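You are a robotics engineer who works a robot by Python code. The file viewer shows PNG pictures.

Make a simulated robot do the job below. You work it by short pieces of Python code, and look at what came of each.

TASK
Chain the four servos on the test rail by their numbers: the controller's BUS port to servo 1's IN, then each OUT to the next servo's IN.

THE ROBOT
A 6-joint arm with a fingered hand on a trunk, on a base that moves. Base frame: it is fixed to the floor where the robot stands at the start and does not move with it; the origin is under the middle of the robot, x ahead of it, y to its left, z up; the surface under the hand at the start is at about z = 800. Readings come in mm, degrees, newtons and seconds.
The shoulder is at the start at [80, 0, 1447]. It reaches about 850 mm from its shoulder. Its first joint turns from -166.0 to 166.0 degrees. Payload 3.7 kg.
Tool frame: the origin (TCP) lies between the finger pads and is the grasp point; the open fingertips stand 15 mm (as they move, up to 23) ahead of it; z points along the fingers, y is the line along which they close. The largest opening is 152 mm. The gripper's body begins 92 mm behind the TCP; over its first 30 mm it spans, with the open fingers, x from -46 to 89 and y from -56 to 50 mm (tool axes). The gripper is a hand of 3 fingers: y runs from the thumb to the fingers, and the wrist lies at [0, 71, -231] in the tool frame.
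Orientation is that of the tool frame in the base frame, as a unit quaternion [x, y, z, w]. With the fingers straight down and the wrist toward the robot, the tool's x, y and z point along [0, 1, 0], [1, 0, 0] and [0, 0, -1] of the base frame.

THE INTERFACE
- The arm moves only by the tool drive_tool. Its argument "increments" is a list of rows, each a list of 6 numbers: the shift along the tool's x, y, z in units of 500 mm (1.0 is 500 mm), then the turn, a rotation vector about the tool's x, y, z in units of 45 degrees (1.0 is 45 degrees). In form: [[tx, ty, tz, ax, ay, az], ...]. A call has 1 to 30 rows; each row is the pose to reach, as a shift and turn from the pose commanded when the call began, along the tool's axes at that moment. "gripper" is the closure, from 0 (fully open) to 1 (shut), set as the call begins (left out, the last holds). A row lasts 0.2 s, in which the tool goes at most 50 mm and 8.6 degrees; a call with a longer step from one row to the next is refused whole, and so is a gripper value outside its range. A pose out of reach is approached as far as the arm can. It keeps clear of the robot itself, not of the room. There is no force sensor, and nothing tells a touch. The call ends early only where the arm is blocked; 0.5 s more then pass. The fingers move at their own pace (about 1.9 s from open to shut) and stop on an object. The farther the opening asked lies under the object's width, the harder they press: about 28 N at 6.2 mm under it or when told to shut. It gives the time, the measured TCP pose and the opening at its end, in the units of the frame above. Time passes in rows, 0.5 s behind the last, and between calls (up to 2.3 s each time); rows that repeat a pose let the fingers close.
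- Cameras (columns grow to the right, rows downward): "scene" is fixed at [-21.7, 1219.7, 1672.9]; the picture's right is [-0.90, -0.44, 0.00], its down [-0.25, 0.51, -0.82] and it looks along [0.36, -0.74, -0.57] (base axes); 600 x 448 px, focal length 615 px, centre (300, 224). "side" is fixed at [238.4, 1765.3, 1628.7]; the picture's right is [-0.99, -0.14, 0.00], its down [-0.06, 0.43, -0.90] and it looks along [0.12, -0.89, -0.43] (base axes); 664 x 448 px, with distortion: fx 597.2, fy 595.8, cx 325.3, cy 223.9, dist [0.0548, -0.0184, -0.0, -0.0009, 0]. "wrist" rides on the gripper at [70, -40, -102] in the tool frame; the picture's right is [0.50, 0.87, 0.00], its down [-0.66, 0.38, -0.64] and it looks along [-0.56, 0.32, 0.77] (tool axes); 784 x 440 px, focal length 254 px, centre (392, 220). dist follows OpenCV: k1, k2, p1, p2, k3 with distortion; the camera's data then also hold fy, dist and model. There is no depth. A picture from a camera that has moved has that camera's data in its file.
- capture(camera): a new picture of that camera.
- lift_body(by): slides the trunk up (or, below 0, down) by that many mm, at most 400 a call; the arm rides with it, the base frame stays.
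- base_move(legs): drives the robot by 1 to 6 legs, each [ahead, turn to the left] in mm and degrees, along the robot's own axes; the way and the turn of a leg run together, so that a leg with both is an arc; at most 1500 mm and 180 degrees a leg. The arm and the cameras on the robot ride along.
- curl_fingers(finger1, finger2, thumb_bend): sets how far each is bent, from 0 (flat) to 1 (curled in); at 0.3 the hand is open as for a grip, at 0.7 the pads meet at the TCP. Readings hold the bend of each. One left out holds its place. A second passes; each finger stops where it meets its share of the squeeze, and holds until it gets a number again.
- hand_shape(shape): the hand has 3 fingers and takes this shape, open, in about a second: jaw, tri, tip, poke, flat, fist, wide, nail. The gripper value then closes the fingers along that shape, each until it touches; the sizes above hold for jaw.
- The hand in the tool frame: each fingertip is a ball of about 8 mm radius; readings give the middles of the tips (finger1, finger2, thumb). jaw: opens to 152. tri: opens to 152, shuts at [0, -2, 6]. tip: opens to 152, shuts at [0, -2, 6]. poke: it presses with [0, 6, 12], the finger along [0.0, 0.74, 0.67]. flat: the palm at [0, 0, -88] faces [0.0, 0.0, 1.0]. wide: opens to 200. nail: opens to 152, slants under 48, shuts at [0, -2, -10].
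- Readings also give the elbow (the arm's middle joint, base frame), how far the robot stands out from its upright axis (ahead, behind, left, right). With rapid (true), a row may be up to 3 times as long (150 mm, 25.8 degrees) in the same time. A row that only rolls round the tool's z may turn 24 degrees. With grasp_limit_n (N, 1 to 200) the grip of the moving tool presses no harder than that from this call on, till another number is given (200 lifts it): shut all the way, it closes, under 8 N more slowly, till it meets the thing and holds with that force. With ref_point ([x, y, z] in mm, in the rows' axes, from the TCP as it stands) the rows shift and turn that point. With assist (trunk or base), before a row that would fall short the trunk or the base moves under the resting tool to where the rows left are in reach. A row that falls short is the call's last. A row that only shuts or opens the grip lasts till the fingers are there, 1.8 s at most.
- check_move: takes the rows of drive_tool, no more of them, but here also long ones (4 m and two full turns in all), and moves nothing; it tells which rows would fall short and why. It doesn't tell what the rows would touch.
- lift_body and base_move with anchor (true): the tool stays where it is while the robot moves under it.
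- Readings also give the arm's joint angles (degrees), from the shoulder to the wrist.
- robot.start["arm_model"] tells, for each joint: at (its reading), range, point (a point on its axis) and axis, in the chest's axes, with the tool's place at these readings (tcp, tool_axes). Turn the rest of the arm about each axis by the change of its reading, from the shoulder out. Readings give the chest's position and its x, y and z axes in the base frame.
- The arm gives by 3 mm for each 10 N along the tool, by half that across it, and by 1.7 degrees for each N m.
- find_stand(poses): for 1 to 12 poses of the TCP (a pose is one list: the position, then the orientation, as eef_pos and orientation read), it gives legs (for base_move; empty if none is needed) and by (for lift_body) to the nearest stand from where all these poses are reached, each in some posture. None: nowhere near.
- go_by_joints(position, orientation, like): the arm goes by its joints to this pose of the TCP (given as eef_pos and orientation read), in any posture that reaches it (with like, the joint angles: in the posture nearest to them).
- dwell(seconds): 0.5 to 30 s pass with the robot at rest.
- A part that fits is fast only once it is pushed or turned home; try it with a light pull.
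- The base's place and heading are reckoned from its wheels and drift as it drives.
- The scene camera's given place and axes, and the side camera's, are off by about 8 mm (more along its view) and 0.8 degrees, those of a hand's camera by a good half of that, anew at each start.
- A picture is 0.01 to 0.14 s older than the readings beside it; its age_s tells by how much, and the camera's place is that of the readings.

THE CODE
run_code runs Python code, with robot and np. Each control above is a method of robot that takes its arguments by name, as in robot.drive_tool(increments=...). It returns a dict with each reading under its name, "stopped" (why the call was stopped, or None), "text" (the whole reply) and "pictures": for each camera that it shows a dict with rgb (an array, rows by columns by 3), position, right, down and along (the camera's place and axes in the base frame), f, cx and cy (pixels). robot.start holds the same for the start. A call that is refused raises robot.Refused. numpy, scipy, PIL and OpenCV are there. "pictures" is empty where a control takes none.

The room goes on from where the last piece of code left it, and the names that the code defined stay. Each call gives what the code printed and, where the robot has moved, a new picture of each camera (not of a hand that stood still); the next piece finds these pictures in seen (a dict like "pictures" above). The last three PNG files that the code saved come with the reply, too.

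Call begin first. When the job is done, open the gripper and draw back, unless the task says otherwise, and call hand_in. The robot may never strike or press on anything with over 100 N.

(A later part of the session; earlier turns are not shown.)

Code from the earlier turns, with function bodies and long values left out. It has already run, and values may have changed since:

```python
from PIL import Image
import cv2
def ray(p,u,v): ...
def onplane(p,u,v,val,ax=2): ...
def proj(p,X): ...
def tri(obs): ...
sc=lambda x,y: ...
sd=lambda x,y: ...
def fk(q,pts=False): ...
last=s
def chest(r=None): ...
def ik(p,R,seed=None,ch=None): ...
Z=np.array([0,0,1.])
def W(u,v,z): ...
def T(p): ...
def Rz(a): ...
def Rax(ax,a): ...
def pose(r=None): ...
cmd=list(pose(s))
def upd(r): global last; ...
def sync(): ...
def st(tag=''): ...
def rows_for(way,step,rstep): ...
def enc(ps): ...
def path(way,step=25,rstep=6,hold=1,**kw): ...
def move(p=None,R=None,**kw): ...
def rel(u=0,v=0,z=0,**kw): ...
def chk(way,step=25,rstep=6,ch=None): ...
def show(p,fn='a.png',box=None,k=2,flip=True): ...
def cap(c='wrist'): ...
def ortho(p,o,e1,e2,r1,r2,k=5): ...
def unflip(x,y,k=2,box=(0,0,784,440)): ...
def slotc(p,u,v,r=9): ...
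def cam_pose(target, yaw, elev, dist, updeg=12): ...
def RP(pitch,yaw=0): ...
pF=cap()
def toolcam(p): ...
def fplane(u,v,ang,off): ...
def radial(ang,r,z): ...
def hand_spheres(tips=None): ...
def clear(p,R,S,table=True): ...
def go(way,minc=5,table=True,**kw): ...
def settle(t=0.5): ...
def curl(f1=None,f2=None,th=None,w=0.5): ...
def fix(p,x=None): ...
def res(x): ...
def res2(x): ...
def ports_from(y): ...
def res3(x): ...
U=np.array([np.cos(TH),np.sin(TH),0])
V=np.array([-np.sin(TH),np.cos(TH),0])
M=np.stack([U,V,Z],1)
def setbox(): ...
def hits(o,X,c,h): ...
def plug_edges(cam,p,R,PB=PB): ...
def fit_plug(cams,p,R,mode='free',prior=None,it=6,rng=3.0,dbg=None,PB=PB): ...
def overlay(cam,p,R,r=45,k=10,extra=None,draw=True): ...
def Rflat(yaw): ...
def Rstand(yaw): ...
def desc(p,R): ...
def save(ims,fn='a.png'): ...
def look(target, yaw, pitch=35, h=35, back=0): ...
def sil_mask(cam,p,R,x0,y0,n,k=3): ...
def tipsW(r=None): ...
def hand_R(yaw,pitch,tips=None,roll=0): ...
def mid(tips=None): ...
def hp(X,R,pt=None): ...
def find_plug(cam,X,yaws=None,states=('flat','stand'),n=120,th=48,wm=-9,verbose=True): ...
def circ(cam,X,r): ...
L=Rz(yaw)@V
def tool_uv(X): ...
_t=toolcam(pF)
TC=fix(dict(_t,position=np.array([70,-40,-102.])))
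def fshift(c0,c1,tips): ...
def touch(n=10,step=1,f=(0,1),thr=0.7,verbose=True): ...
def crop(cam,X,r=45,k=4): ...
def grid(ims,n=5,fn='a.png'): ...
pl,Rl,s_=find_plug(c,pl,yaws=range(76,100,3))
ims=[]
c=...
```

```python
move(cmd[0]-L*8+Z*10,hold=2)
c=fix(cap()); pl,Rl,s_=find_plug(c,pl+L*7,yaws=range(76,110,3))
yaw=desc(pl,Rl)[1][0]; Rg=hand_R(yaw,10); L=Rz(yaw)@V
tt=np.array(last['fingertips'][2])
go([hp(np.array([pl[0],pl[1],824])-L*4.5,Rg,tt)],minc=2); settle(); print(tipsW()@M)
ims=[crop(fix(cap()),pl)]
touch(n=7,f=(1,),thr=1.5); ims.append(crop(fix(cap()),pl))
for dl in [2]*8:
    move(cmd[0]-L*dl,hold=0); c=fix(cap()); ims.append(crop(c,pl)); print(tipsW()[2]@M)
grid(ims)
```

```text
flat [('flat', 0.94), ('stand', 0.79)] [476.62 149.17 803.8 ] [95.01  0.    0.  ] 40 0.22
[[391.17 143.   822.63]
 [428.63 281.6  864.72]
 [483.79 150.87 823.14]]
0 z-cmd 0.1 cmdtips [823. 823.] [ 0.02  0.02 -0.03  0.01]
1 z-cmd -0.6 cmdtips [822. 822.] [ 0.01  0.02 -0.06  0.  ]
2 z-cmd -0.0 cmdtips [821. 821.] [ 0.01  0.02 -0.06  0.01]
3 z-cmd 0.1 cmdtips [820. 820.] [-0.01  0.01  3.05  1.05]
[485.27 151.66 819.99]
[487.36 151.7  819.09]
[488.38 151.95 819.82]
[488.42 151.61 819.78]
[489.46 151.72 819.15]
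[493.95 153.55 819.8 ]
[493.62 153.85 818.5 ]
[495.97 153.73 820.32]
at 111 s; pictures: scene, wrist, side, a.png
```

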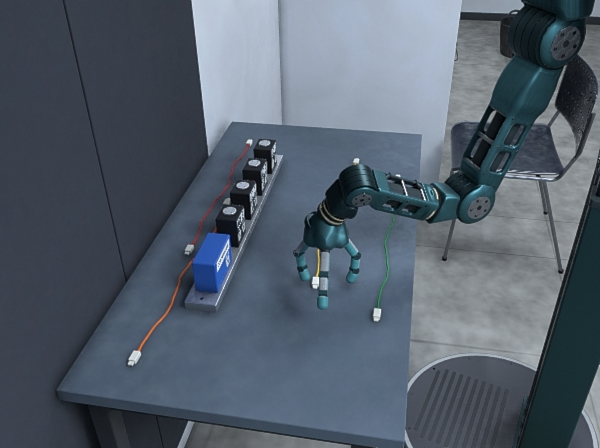

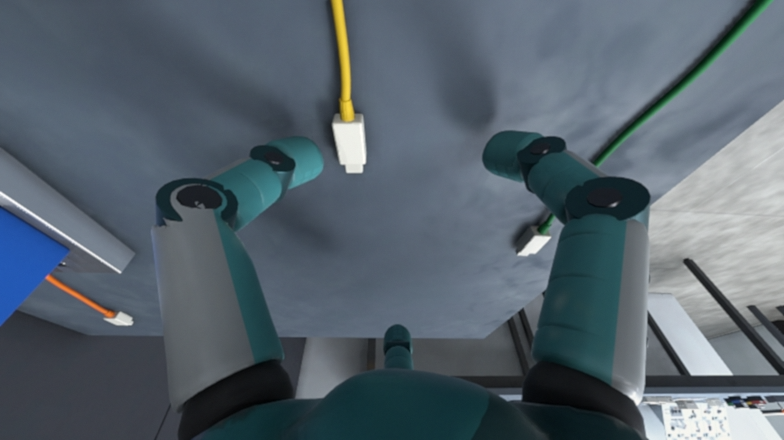

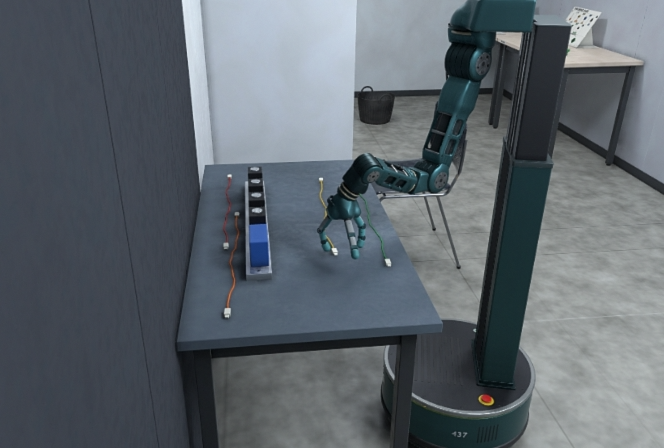

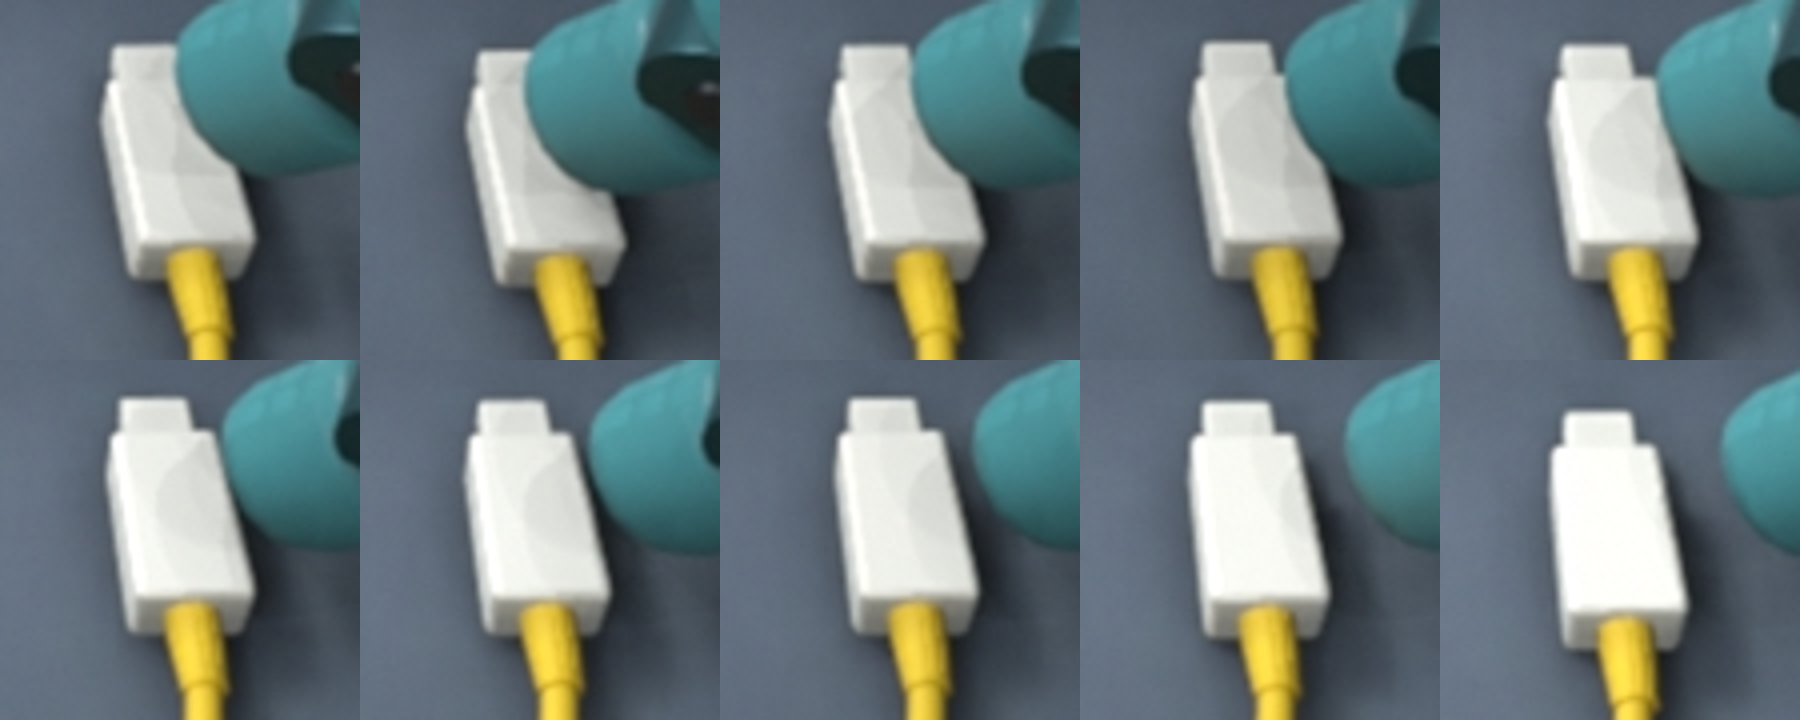

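```python
rel(z=4,hold=1)
c=fix(cap()); pl,Rl,s_=find_plug(c,pl,yaws=range(76,110,3))
yaw=desc(pl,Rl)[1][0]; Rg=hand_R(yaw,10); L=Rz(yaw)@V; A=Rz(yaw)@U
go([hp(np.array([pl[0],pl[1],823])-L*2-A*0,Rg,tt)],minc=2); settle(); print(tipsW()@M)
rel(z=-4,step=1,hold=2); ims=[crop(fix(cap()),pl)]
for dl,dz in [(2,0),(2,0),(2,0),(2,0),(2,-.3),(2,-.3),(2,-.5),(2,-.5),(2,-.5)]:
    move(cmd[0]-L*dl+Z*dz,hold=0); c=fix(cap()); ims.append(crop(c,pl)); print(tipsW()[2]@M)
grid(ims)
```

```text
flat [('flat', 0.92), ('stand', 0.76)] [476.4  151.06 803.8 ] [94.78  0.    0.  ] 33 0.2
[[383.95 147.51 822.58]
 [423.   285.69 864.6 ]
 [475.97 155.   823.04]]
[478.37 157.14 821.6 ]
[478.42 158.62 821.2 ]
[480.89 156.68 820.  ]
[482.61 157.65 822.1 ]
[484.44 157.87 820.2 ]
[485.91 156.84 821.5 ]
[487.91 156.91 819.7 ]
[489.74 156.4  819.3 ]
[490.59 158.34 817.6 ]
at 119 s; pictures: scene, wrist, side, a.png
```

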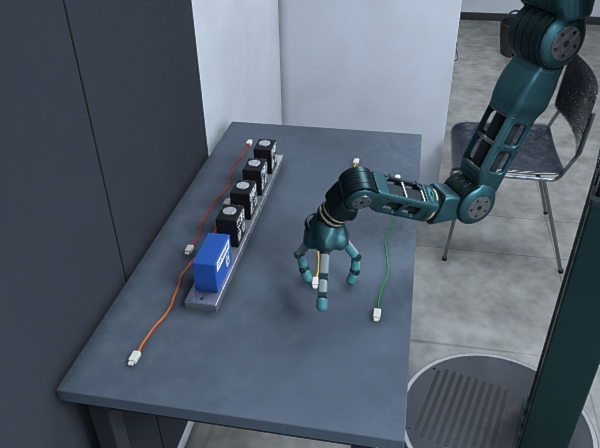

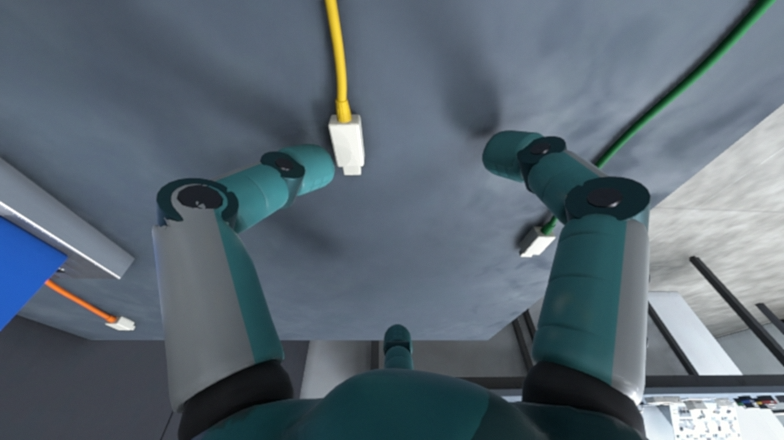

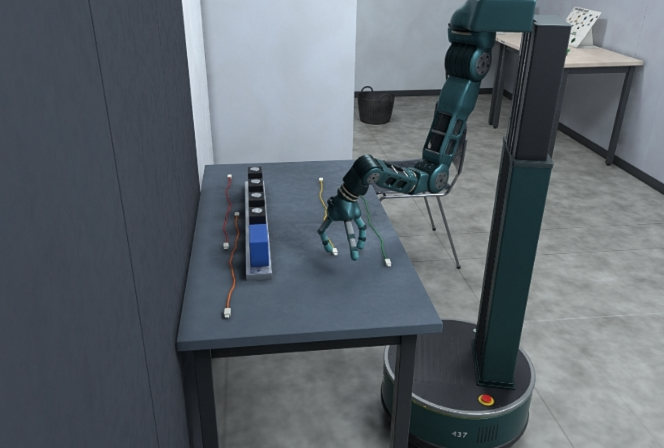

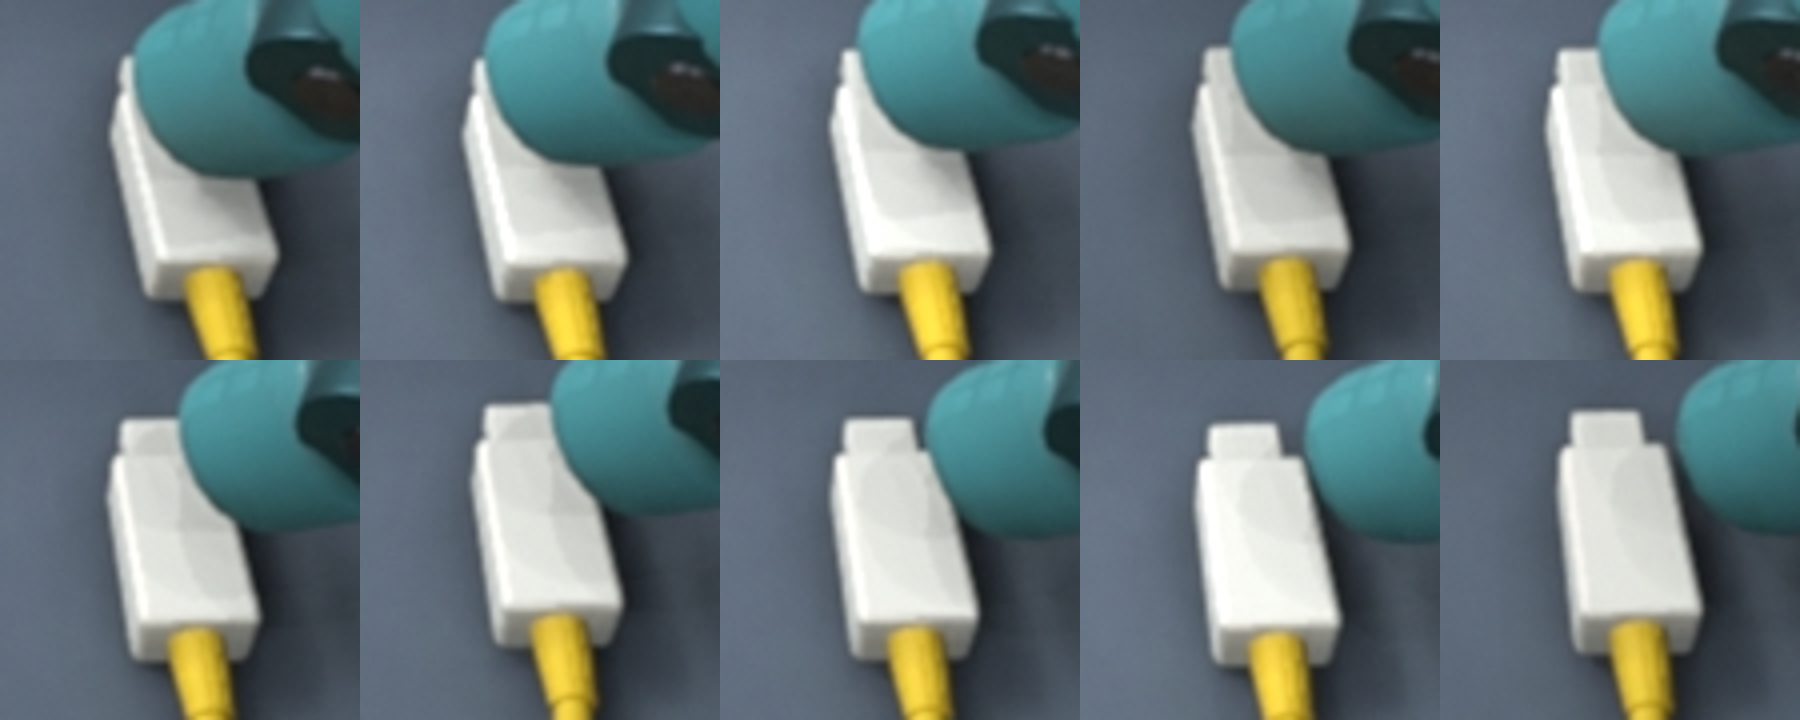

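```python
rel(z=15,hold=1); curl(0.3,0.0,0.25,w=0.6)
tt=np.array(last['fingertips'][2])
Rg=hand_R(yaw,5)
go([hp(np.array([pl[0],pl[1],828])-L*12,Rg,tt)],minc=2); settle(); print(tipsW()@M)
c=fix(cap()); pl,Rl,s_=find_plug(c,pl,yaws=range(76,110,3))
yaw=desc(pl,Rl)[1][0]; L=Rz(yaw)@V; A=Rz(yaw)@U
go([hp(np.array([pl[0],pl[1],822])+L*5,Rg,tt)],minc=2); settle(); print(tipsW()@M)
ims=[crop(fix(cap()),pl)]
for i in range(4):
    rel(z=-1,hold=1); c=fix(cap()); ims.append(crop(c,pl)); print(tipsW()[2]@M,last['eef_pos'][2]-cmd[0][2])
grid(ims)
```

```text
bend [0.3, 0.04, 0.09] tips [[72.9, 42.5, 5.5], [-98.3, 56.4, -11.7], [-0.3, -91.9, 3.9]]
[[337.29 141.77 829.01]
 [394.83 301.72 859.05]
 [488.14 154.46 829.2 ]]
flat [('flat', 0.95), ('stand', 0.85)] [476.87 149.51 803.8 ] [94.47  0.    0.  ] 42 0.27
[[320.25 139.88 821.62]
 [378.03 299.66 852.14]
 [471.12 152.33 821.98]]
[470.87 151.78 820.38] -0.735000480978556
[471.87 151.29 819.08] -1.0350004809785105
[472.34 151.54 817.9 ] -1.235000480978556
[475.7  149.02 819.02] -1.735000480978556
at 127 s; pictures: scene, wrist, side, a.png
```

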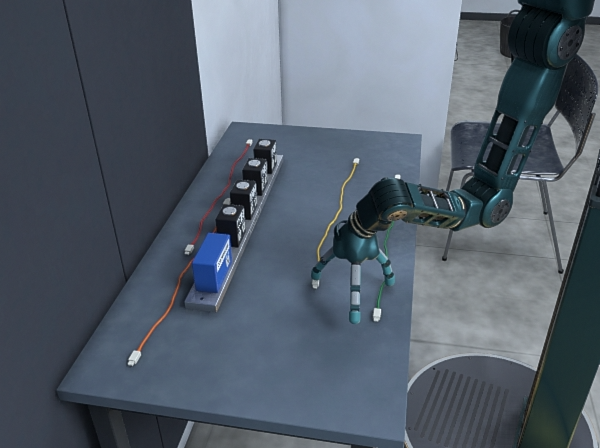

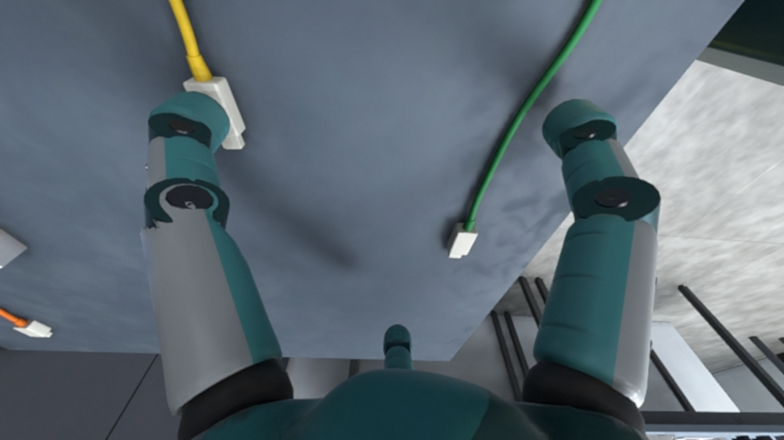

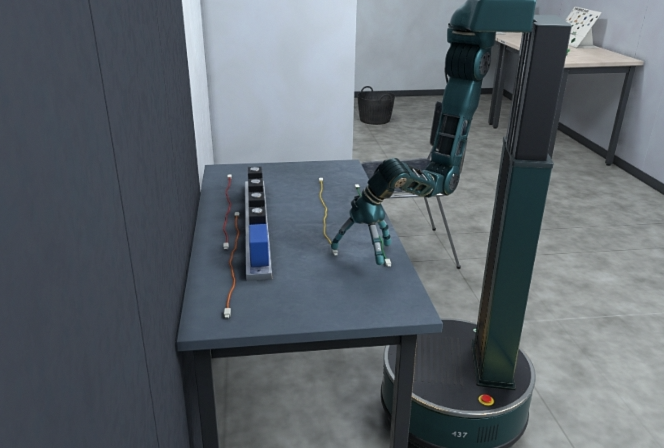

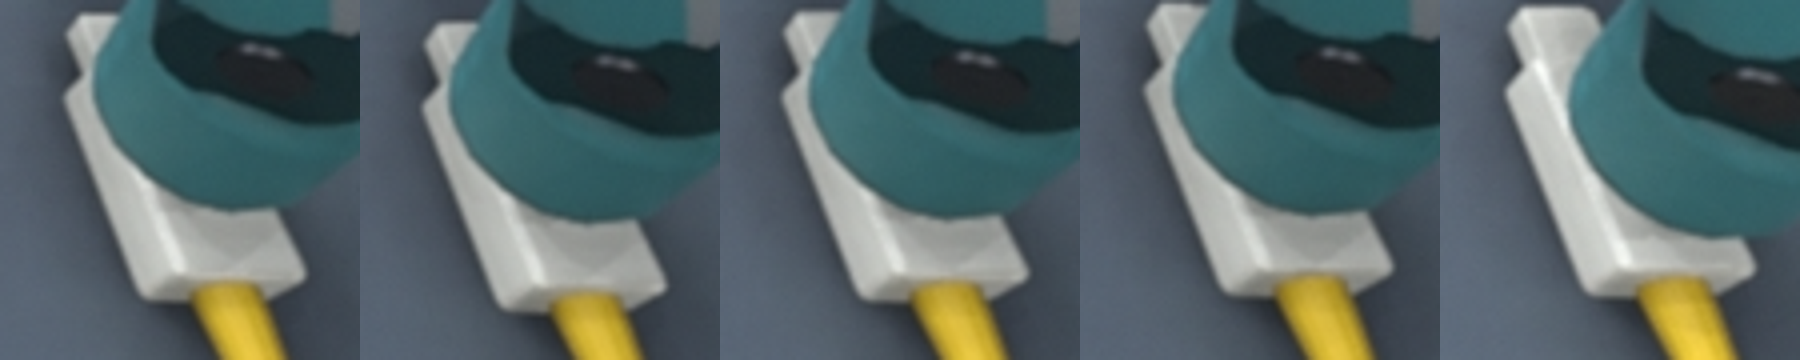

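```python
ims=[]
for dl,dz in [(2,0),(2,0),(2,0),(2,0),(2,-.3),(2,-.3),(2,-.5),(2,-.5),(2,-.5),(2,-.5)]:
    move(cmd[0]+L*dl+Z*dz,hold=0); c=fix(cap()); ims.append(crop(c,pl+L*5)); print(tipsW()[2]@M,last['fingertips'][2],round(last['eef_pos'][2]-cmd[0][2],1))
grid(ims)
```

```text
[470.4  148.94 818.83] [-0.1, -91.1, 2.8] -0.5
[468.41 150.35 818.53] [-0.1, -91.1, 2.8] -0.7
[465.94 152.3  817.99] [-0.1, -91.1, 2.8] -1.1
[464.45 150.32 818.39] [-0.1, -91.1, 2.8] -0.7
[461.55 149.31 818.1 ] [-0.1, -91.1, 2.8] -0.8
[460.07 149.21 819.2 ] [-0.1, -91.1, 2.8] 0.6
[457.85 149.1  819.2 ] [-0.1, -91.1, 2.8] 1.1
[455.91 148.07 817.72] [-0.1, -91.1, 2.8] 0.1
[454.29 149.94 818.61] [-0.1, -91.1, 2.8] 1.5
[452.59 147.76 815.79] [-0.1, -91.1, 2.8] -0.7
at 132 s; pictures: scene, wrist, side, a.png
```

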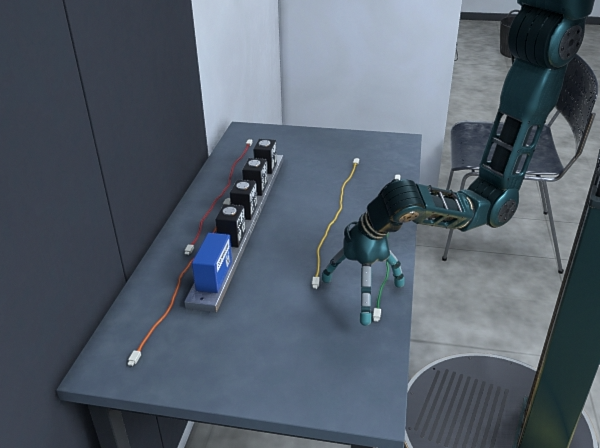

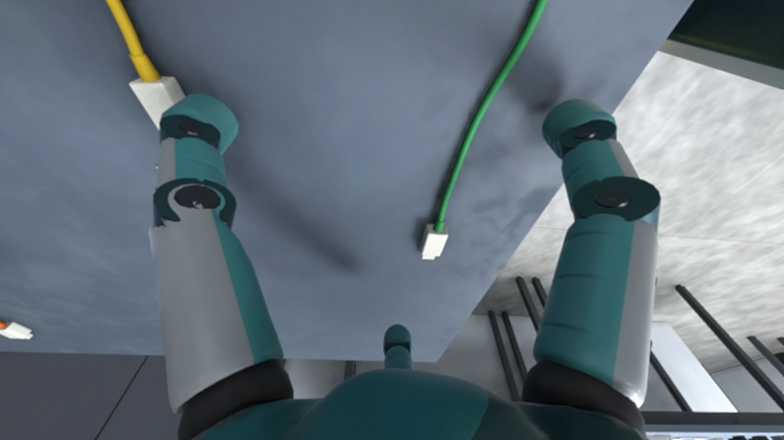

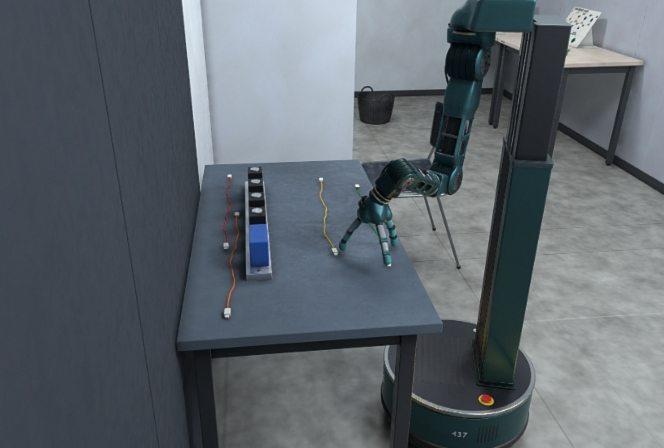

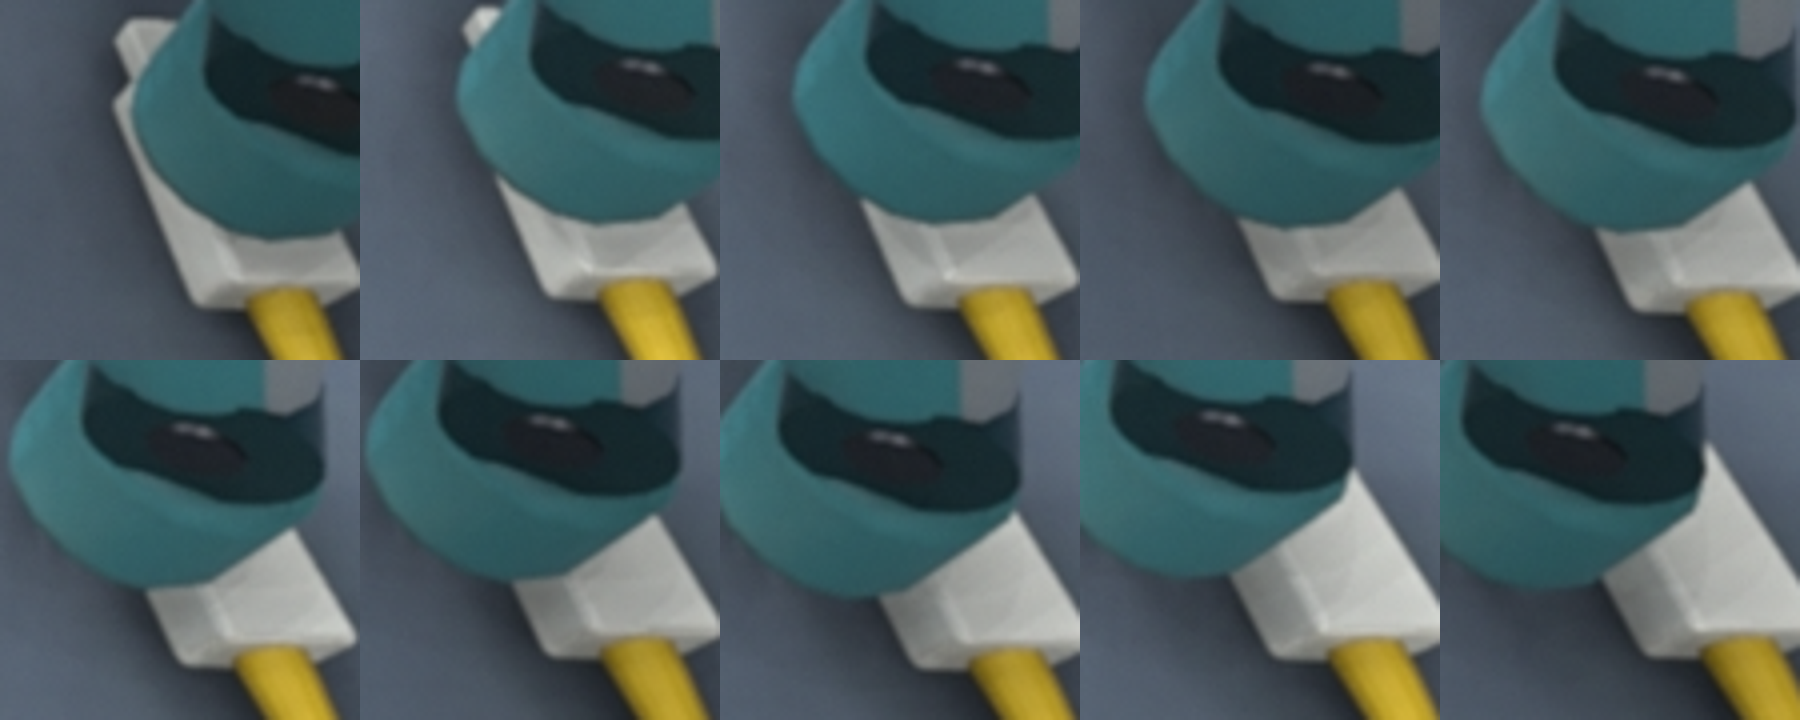

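```python
go([(cmd[0]+Z*50,cmd[1]),(W(460,60,880),RP(10,90))],table=False)
ims=[]
for sh in ['jaw','tri','tip','nail']:
    upd(robot.hand_shape(shape=sh))
    for g in (0.75,0.88):
        move(hold=8,gripper=g); print(sh,g,last['opening'],last['bend'],last['fingertips'])
        ims.append(np.array(Image.fromarray(cap()['rgb']).crop((200,110,600,330)).resize((800,440),Image.BICUBIC))[::-1,::-1])
grid(ims,2)
```

```text
jaw 0.75 38.0 [0.6, 0.6, 0.59] [[23.2, 13.2, 6.2], [-23.4, 12.6, 6.1], [0.7, -27.8, 6.8]]
jaw 0.88 18.5 [0.66, 0.66, 0.65] [[15.8, 8.8, 5.3], [-13.6, 8.2, 6.0], [0.3, -17.2, 6.0]]
tri 0.75 38.4 [0.6, 0.6, 0.6] [[23.1, 14.0, 6.1], [-23.0, 14.1, 5.8], [-0.1, -26.4, 5.9]]
tri 0.88 18.1 [0.65, 0.66, 0.65] [[14.9, 8.7, 6.1], [-15.4, 9.4, 5.9], [0.1, -16.5, 6.0]]
tip 0.75 38.4 [0.6, 0.6, 0.6] [[23.9, 12.8, 5.7], [-23.3, 14.4, 5.7], [-0.1, -27.9, 5.6]]
tip 0.88 18.4 [0.66, 0.66, 0.65] [[14.2, 7.9, 6.0], [-15.4, 9.6, 5.8], [-0.4, -17.6, 5.9]]
nail 0.75 38.6 [0.65, 0.65, 0.51] [[22.1, 14.4, -9.8], [-24.2, 13.4, -9.6], [-0.1, -27.3, -10.0]]
nail 0.88 18.5 [0.71, 0.71, 0.57] [[14.6, 8.6, -10.2], [-15.6, 8.6, -10.9], [-0.2, -18.4, -9.7]]
at 165 s; pictures: scene, wrist, side, a.png
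```

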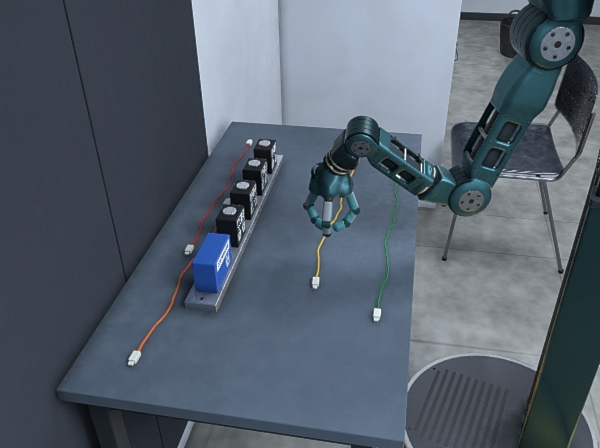

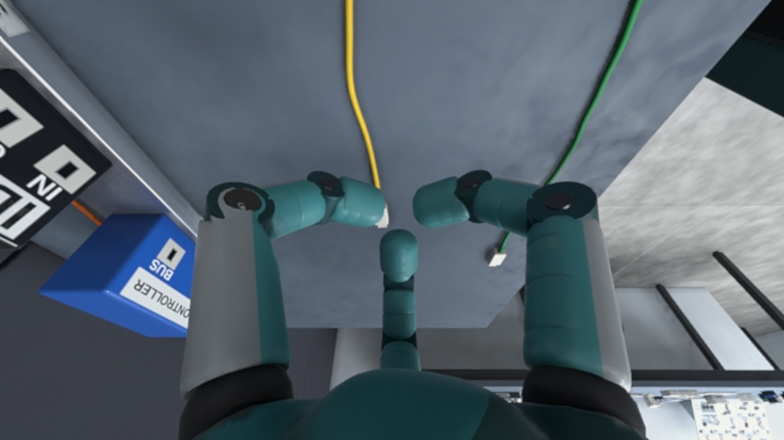

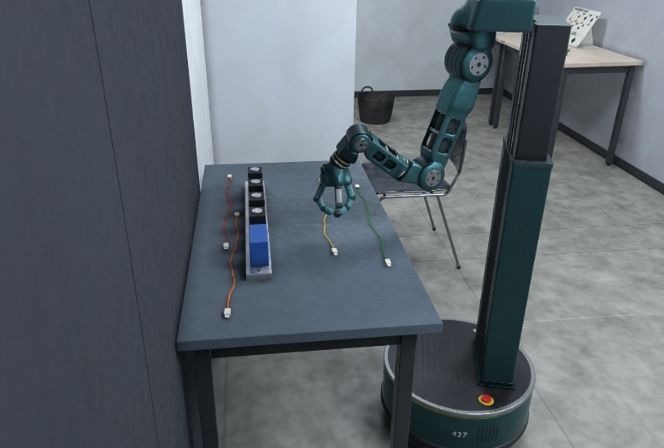

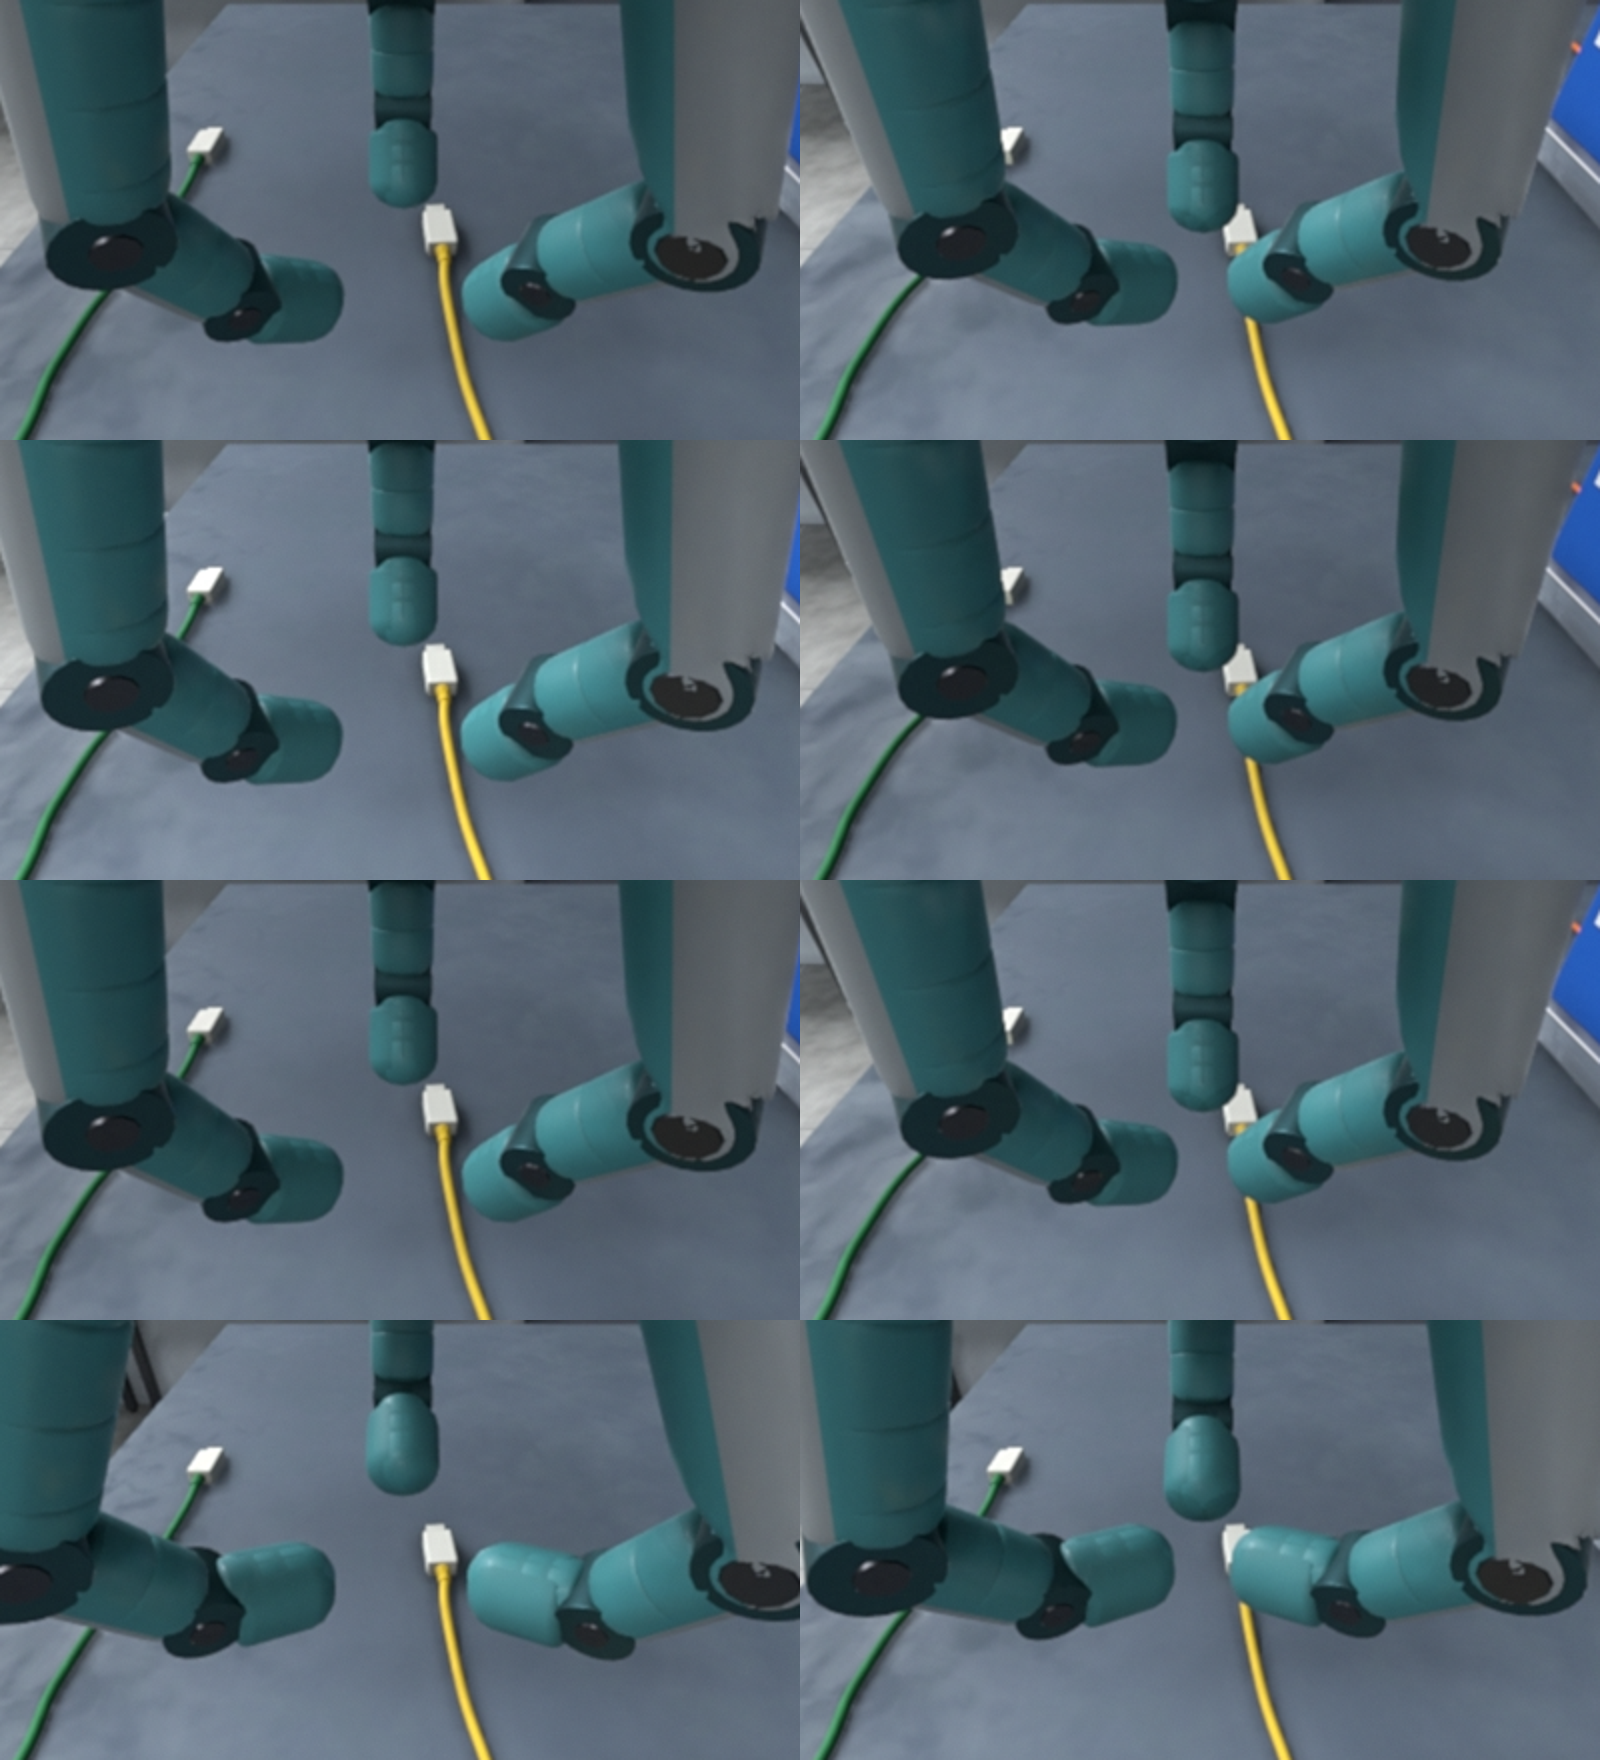

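```python
upd(robot.hand_shape(shape='jaw')); move(hold=6,gripper=0.7)
curl(0.6,0.0,0.6,w=1)
def nomtips(r): return np.array([radial(30,r,6),[-98.3,56.4,-11.7],radial(-90,r,6)])
def rfrom():
    t=np.array(last['fingertips']); return (np.hypot(*t[0,:2])+np.hypot(*t[2,:2]))/2
Rg=hand_R(yaw,10,nomtips(17))
go([hp([pl[0],pl[1],830],Rg,mid(nomtips(17.3)))],minc=2); settle()
c=fix(cap()); pl,Rl,s_=find_plug(c,pl,yaws=range(76,110,3))
yaw=desc(pl,Rl)[1][0]; L=Rz(yaw)@V; A=Rz(yaw)@U; Rg=hand_R(yaw,10,nomtips(17))
go([hp([pl[0],pl[1],815],Rg,mid(nomtips(17.3)))],minc=1); settle(); print(tipsW()@M)
touch(n=6); ims=[crop(fix(cap()),pl,r=60)]
curl(0.72,None,0.72,w=0.5); ims.append(crop(fix(cap()),pl,r=60))
rel(z=12,step=3,hold=2); c=fix(cap()); ims.append(crop(c,pl+Z*12,r=60)); print(last['fingertips'])
grid(ims,3)
```

```text
bend [0.6, 0.05, 0.6] tips [[24.4, 14.4, 6.3], [-98.4, 57.2, -12.2], [0.3, -26.6, 5.4]]
flat [('flat', 0.79), ('stand', 0.67)] [477.03 149.13 803.8 ] [94.66  0.    0.  ] 30 0.21
[[453.26 144.89 813.45]
 [467.73 268.95 854.13]
 [500.65 148.9  814.4 ]]
0 z-cmd -0.0 cmdtips [812.79 813.74] [ 0.05  0.06 -0.08  0.03]
1 z-cmd -2.1 cmdtips [811.79 812.74] [ 0.03  0.04 -0.14  0.04]
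2 z-cmd -0.3 cmdtips [810.79 811.74] [ 0.04  0.02 -0.17  0.06]
3 z-cmd -0.1 cmdtips [809.79 810.74] [-1.74  1.11 -0.19  0.09]
bend [0.68, 0.05, 0.76] tips [[7.3, 5.0, 8.1], [-98.4, 57.2, -12.2], [0.0, 5.8, -5.8]]
[[9.4, 5.3, 8.7], [-98.4, 57.2, -12.2], [0.5, -2.7, 2.5]]
at 181 s; pictures: scene, wrist, side, a.png
```

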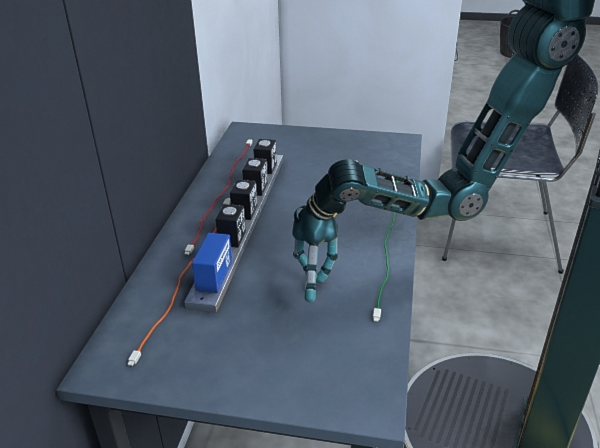

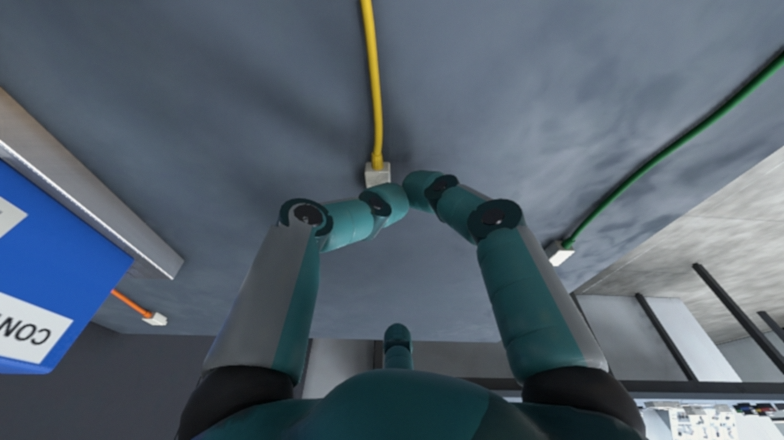

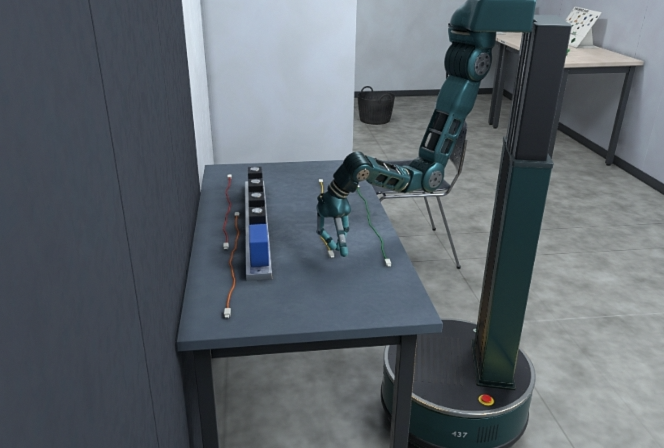

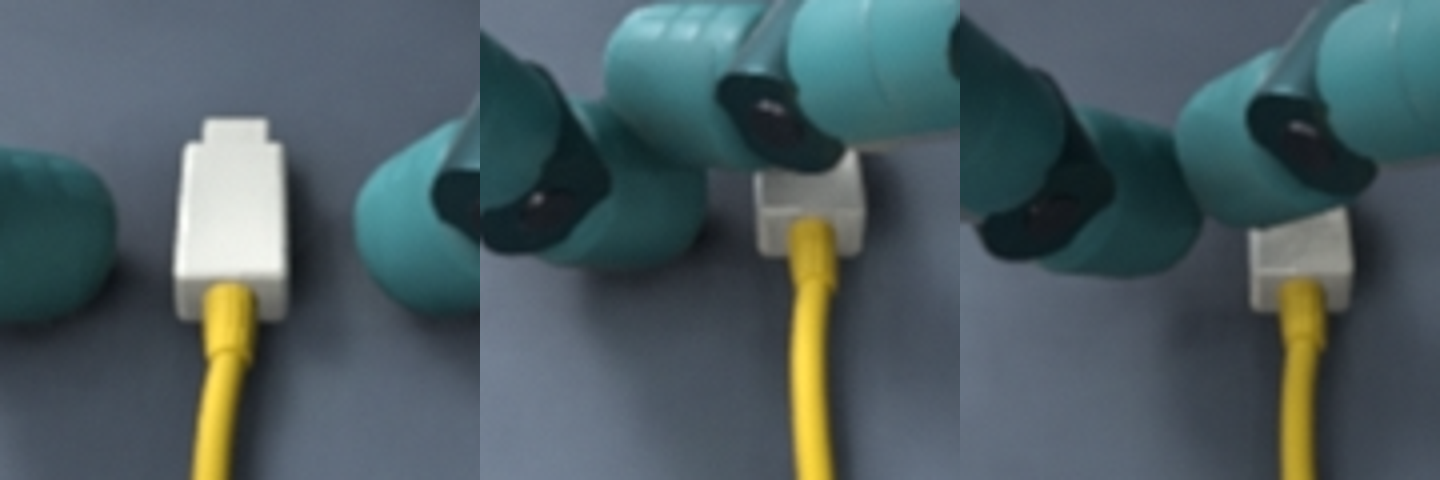

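```python
rel(z=25); upd(robot.hand_shape(shape='nail')); move(hold=9,gripper=0.8,grasp_limit_n=5); print(last['opening'],last['fingertips'])
c=fix(cap()); pl,Rl,s_=find_plug(c,pl-L*5,yaws=range(76,110,3))
yaw=desc(pl,Rl)[1][0]; L=Rz(yaw)@V; A=Rz(yaw)@U; Rg=RP(0,yaw)
go([(np.array([pl[0],pl[1],815-10+8])+A*9,Rg)],table=False); settle()
c=fix(cap()); pl,Rl,s_=find_plug(c,pl,yaws=range(76,110,3))
go([(np.array([pl[0],pl[1],815-10])+A*9,Rg)],table=False); settle(); print(tipsW()@M)
touch(n=8); ims=[crop(fix(cap()),pl,r=70)]
grid(ims,1)
```

```text
30.3 [[19.3, 13.0, -10.5], [-19.7, 11.9, -11.0], [0.7, -24.0, -10.1]]
flat [('flat', 0.9), ('stand', 0.73)] [487.56 160.91 803.8 ] [95.45  0.    0.  ] 42 0.19
flat [('flat', 0.91), ('stand', 0.7)] [489.43 161.23 803.8 ] [95.26  0.    0.  ] 34 0.32
[[469.57 157.95 816.21]
 [486.83 192.95 816.61]
 [510.96 159.43 815.87]]
0 z-cmd -0.9 cmdtips [814.5 814.1] [-0.01  0.   -0.    0.03]
1 z-cmd 0.0 cmdtips [813.5 813.1] [-0.02 -0.    0.01  0.02]
2 z-cmd -1.6 cmdtips [812.5 812.1] [-0.02 -0.    0.02  0.02]
3 z-cmd -1.2 cmdtips [811.5 811.1] [-0.03  0.01  0.02  0.02]
4 z-cmd -1.1 cmdtips [810.5 810.1] [-0.04  0.01  0.04  0.02]
5 z-cmd 0.0 cmdtips [809.5 809.1] [-0.04  0.03  0.01 -0.04]
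6 z-cmd 0.9 cmdtips [808.5 808.1] [-0.05  0.02 -0.03 -0.01]
7 z-cmd 1.8 cmdtips [807.5 807.1] [-0.05  0.02 -0.03  0.02]
at 196 s; pictures: scene, wrist, side, a.png
```

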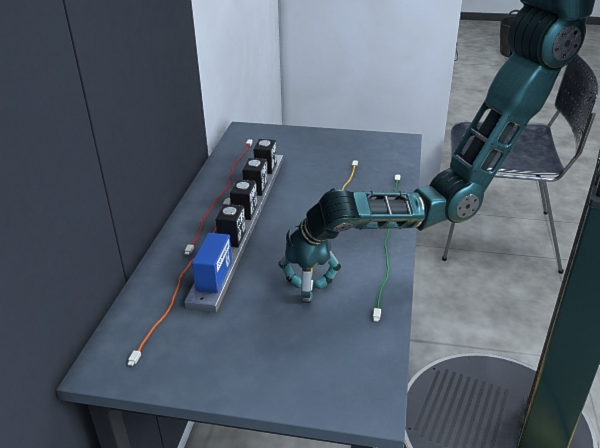

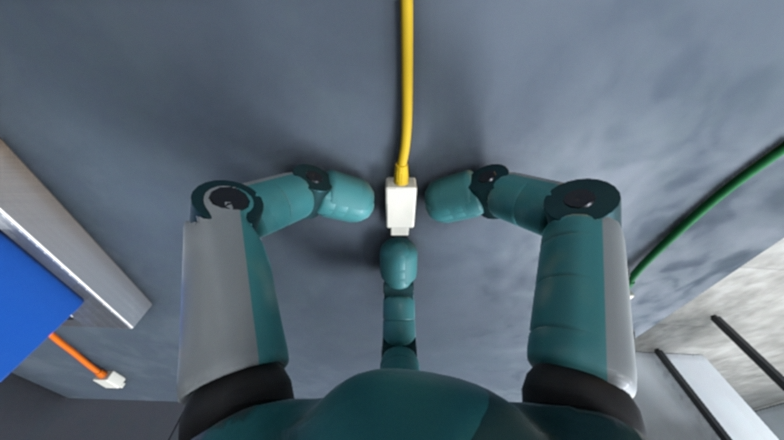

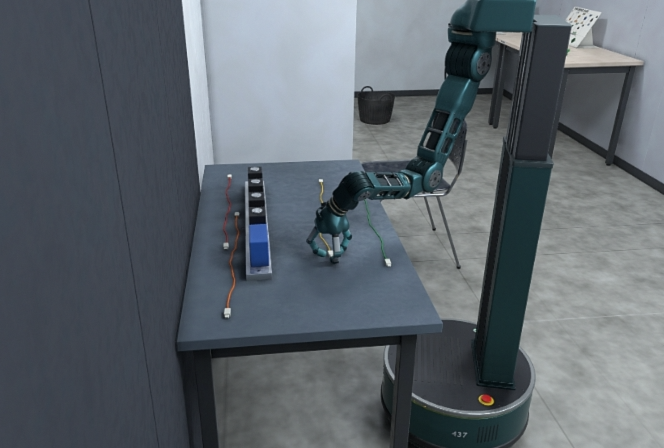

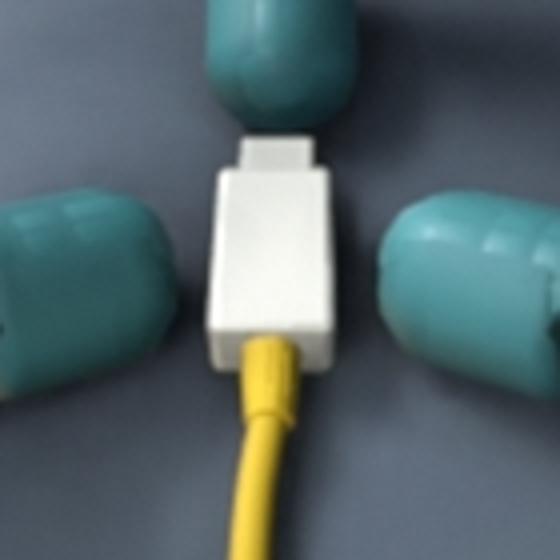

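```python
rel(z=2,hold=1)
move(hold=6,gripper=1.0,grasp_limit_n=5); print(last['opening'],last['fingertips'],last['bend']); ims=[crop(fix(cap()),pl,r=70)]
rel(z=16,step=8,hold=2); c=fix(cap()); ims.append(crop(c,pl+Z*16,r=70)); print(last['opening'],last['fingertips'])
grid(ims,2)
```

```text
15.6 [[14.2, 8.6, -9.7], [-13.1, 7.1, -10.2], [0.3, -16.8, -10.4]] [0.72, 0.72, 0.57]
15.6 [[14.2, 8.6, -9.7], [-12.3, 7.1, -9.6], [0.3, -16.8, -10.4]]
at 200 s; pictures: scene, wrist, side, a.png
```

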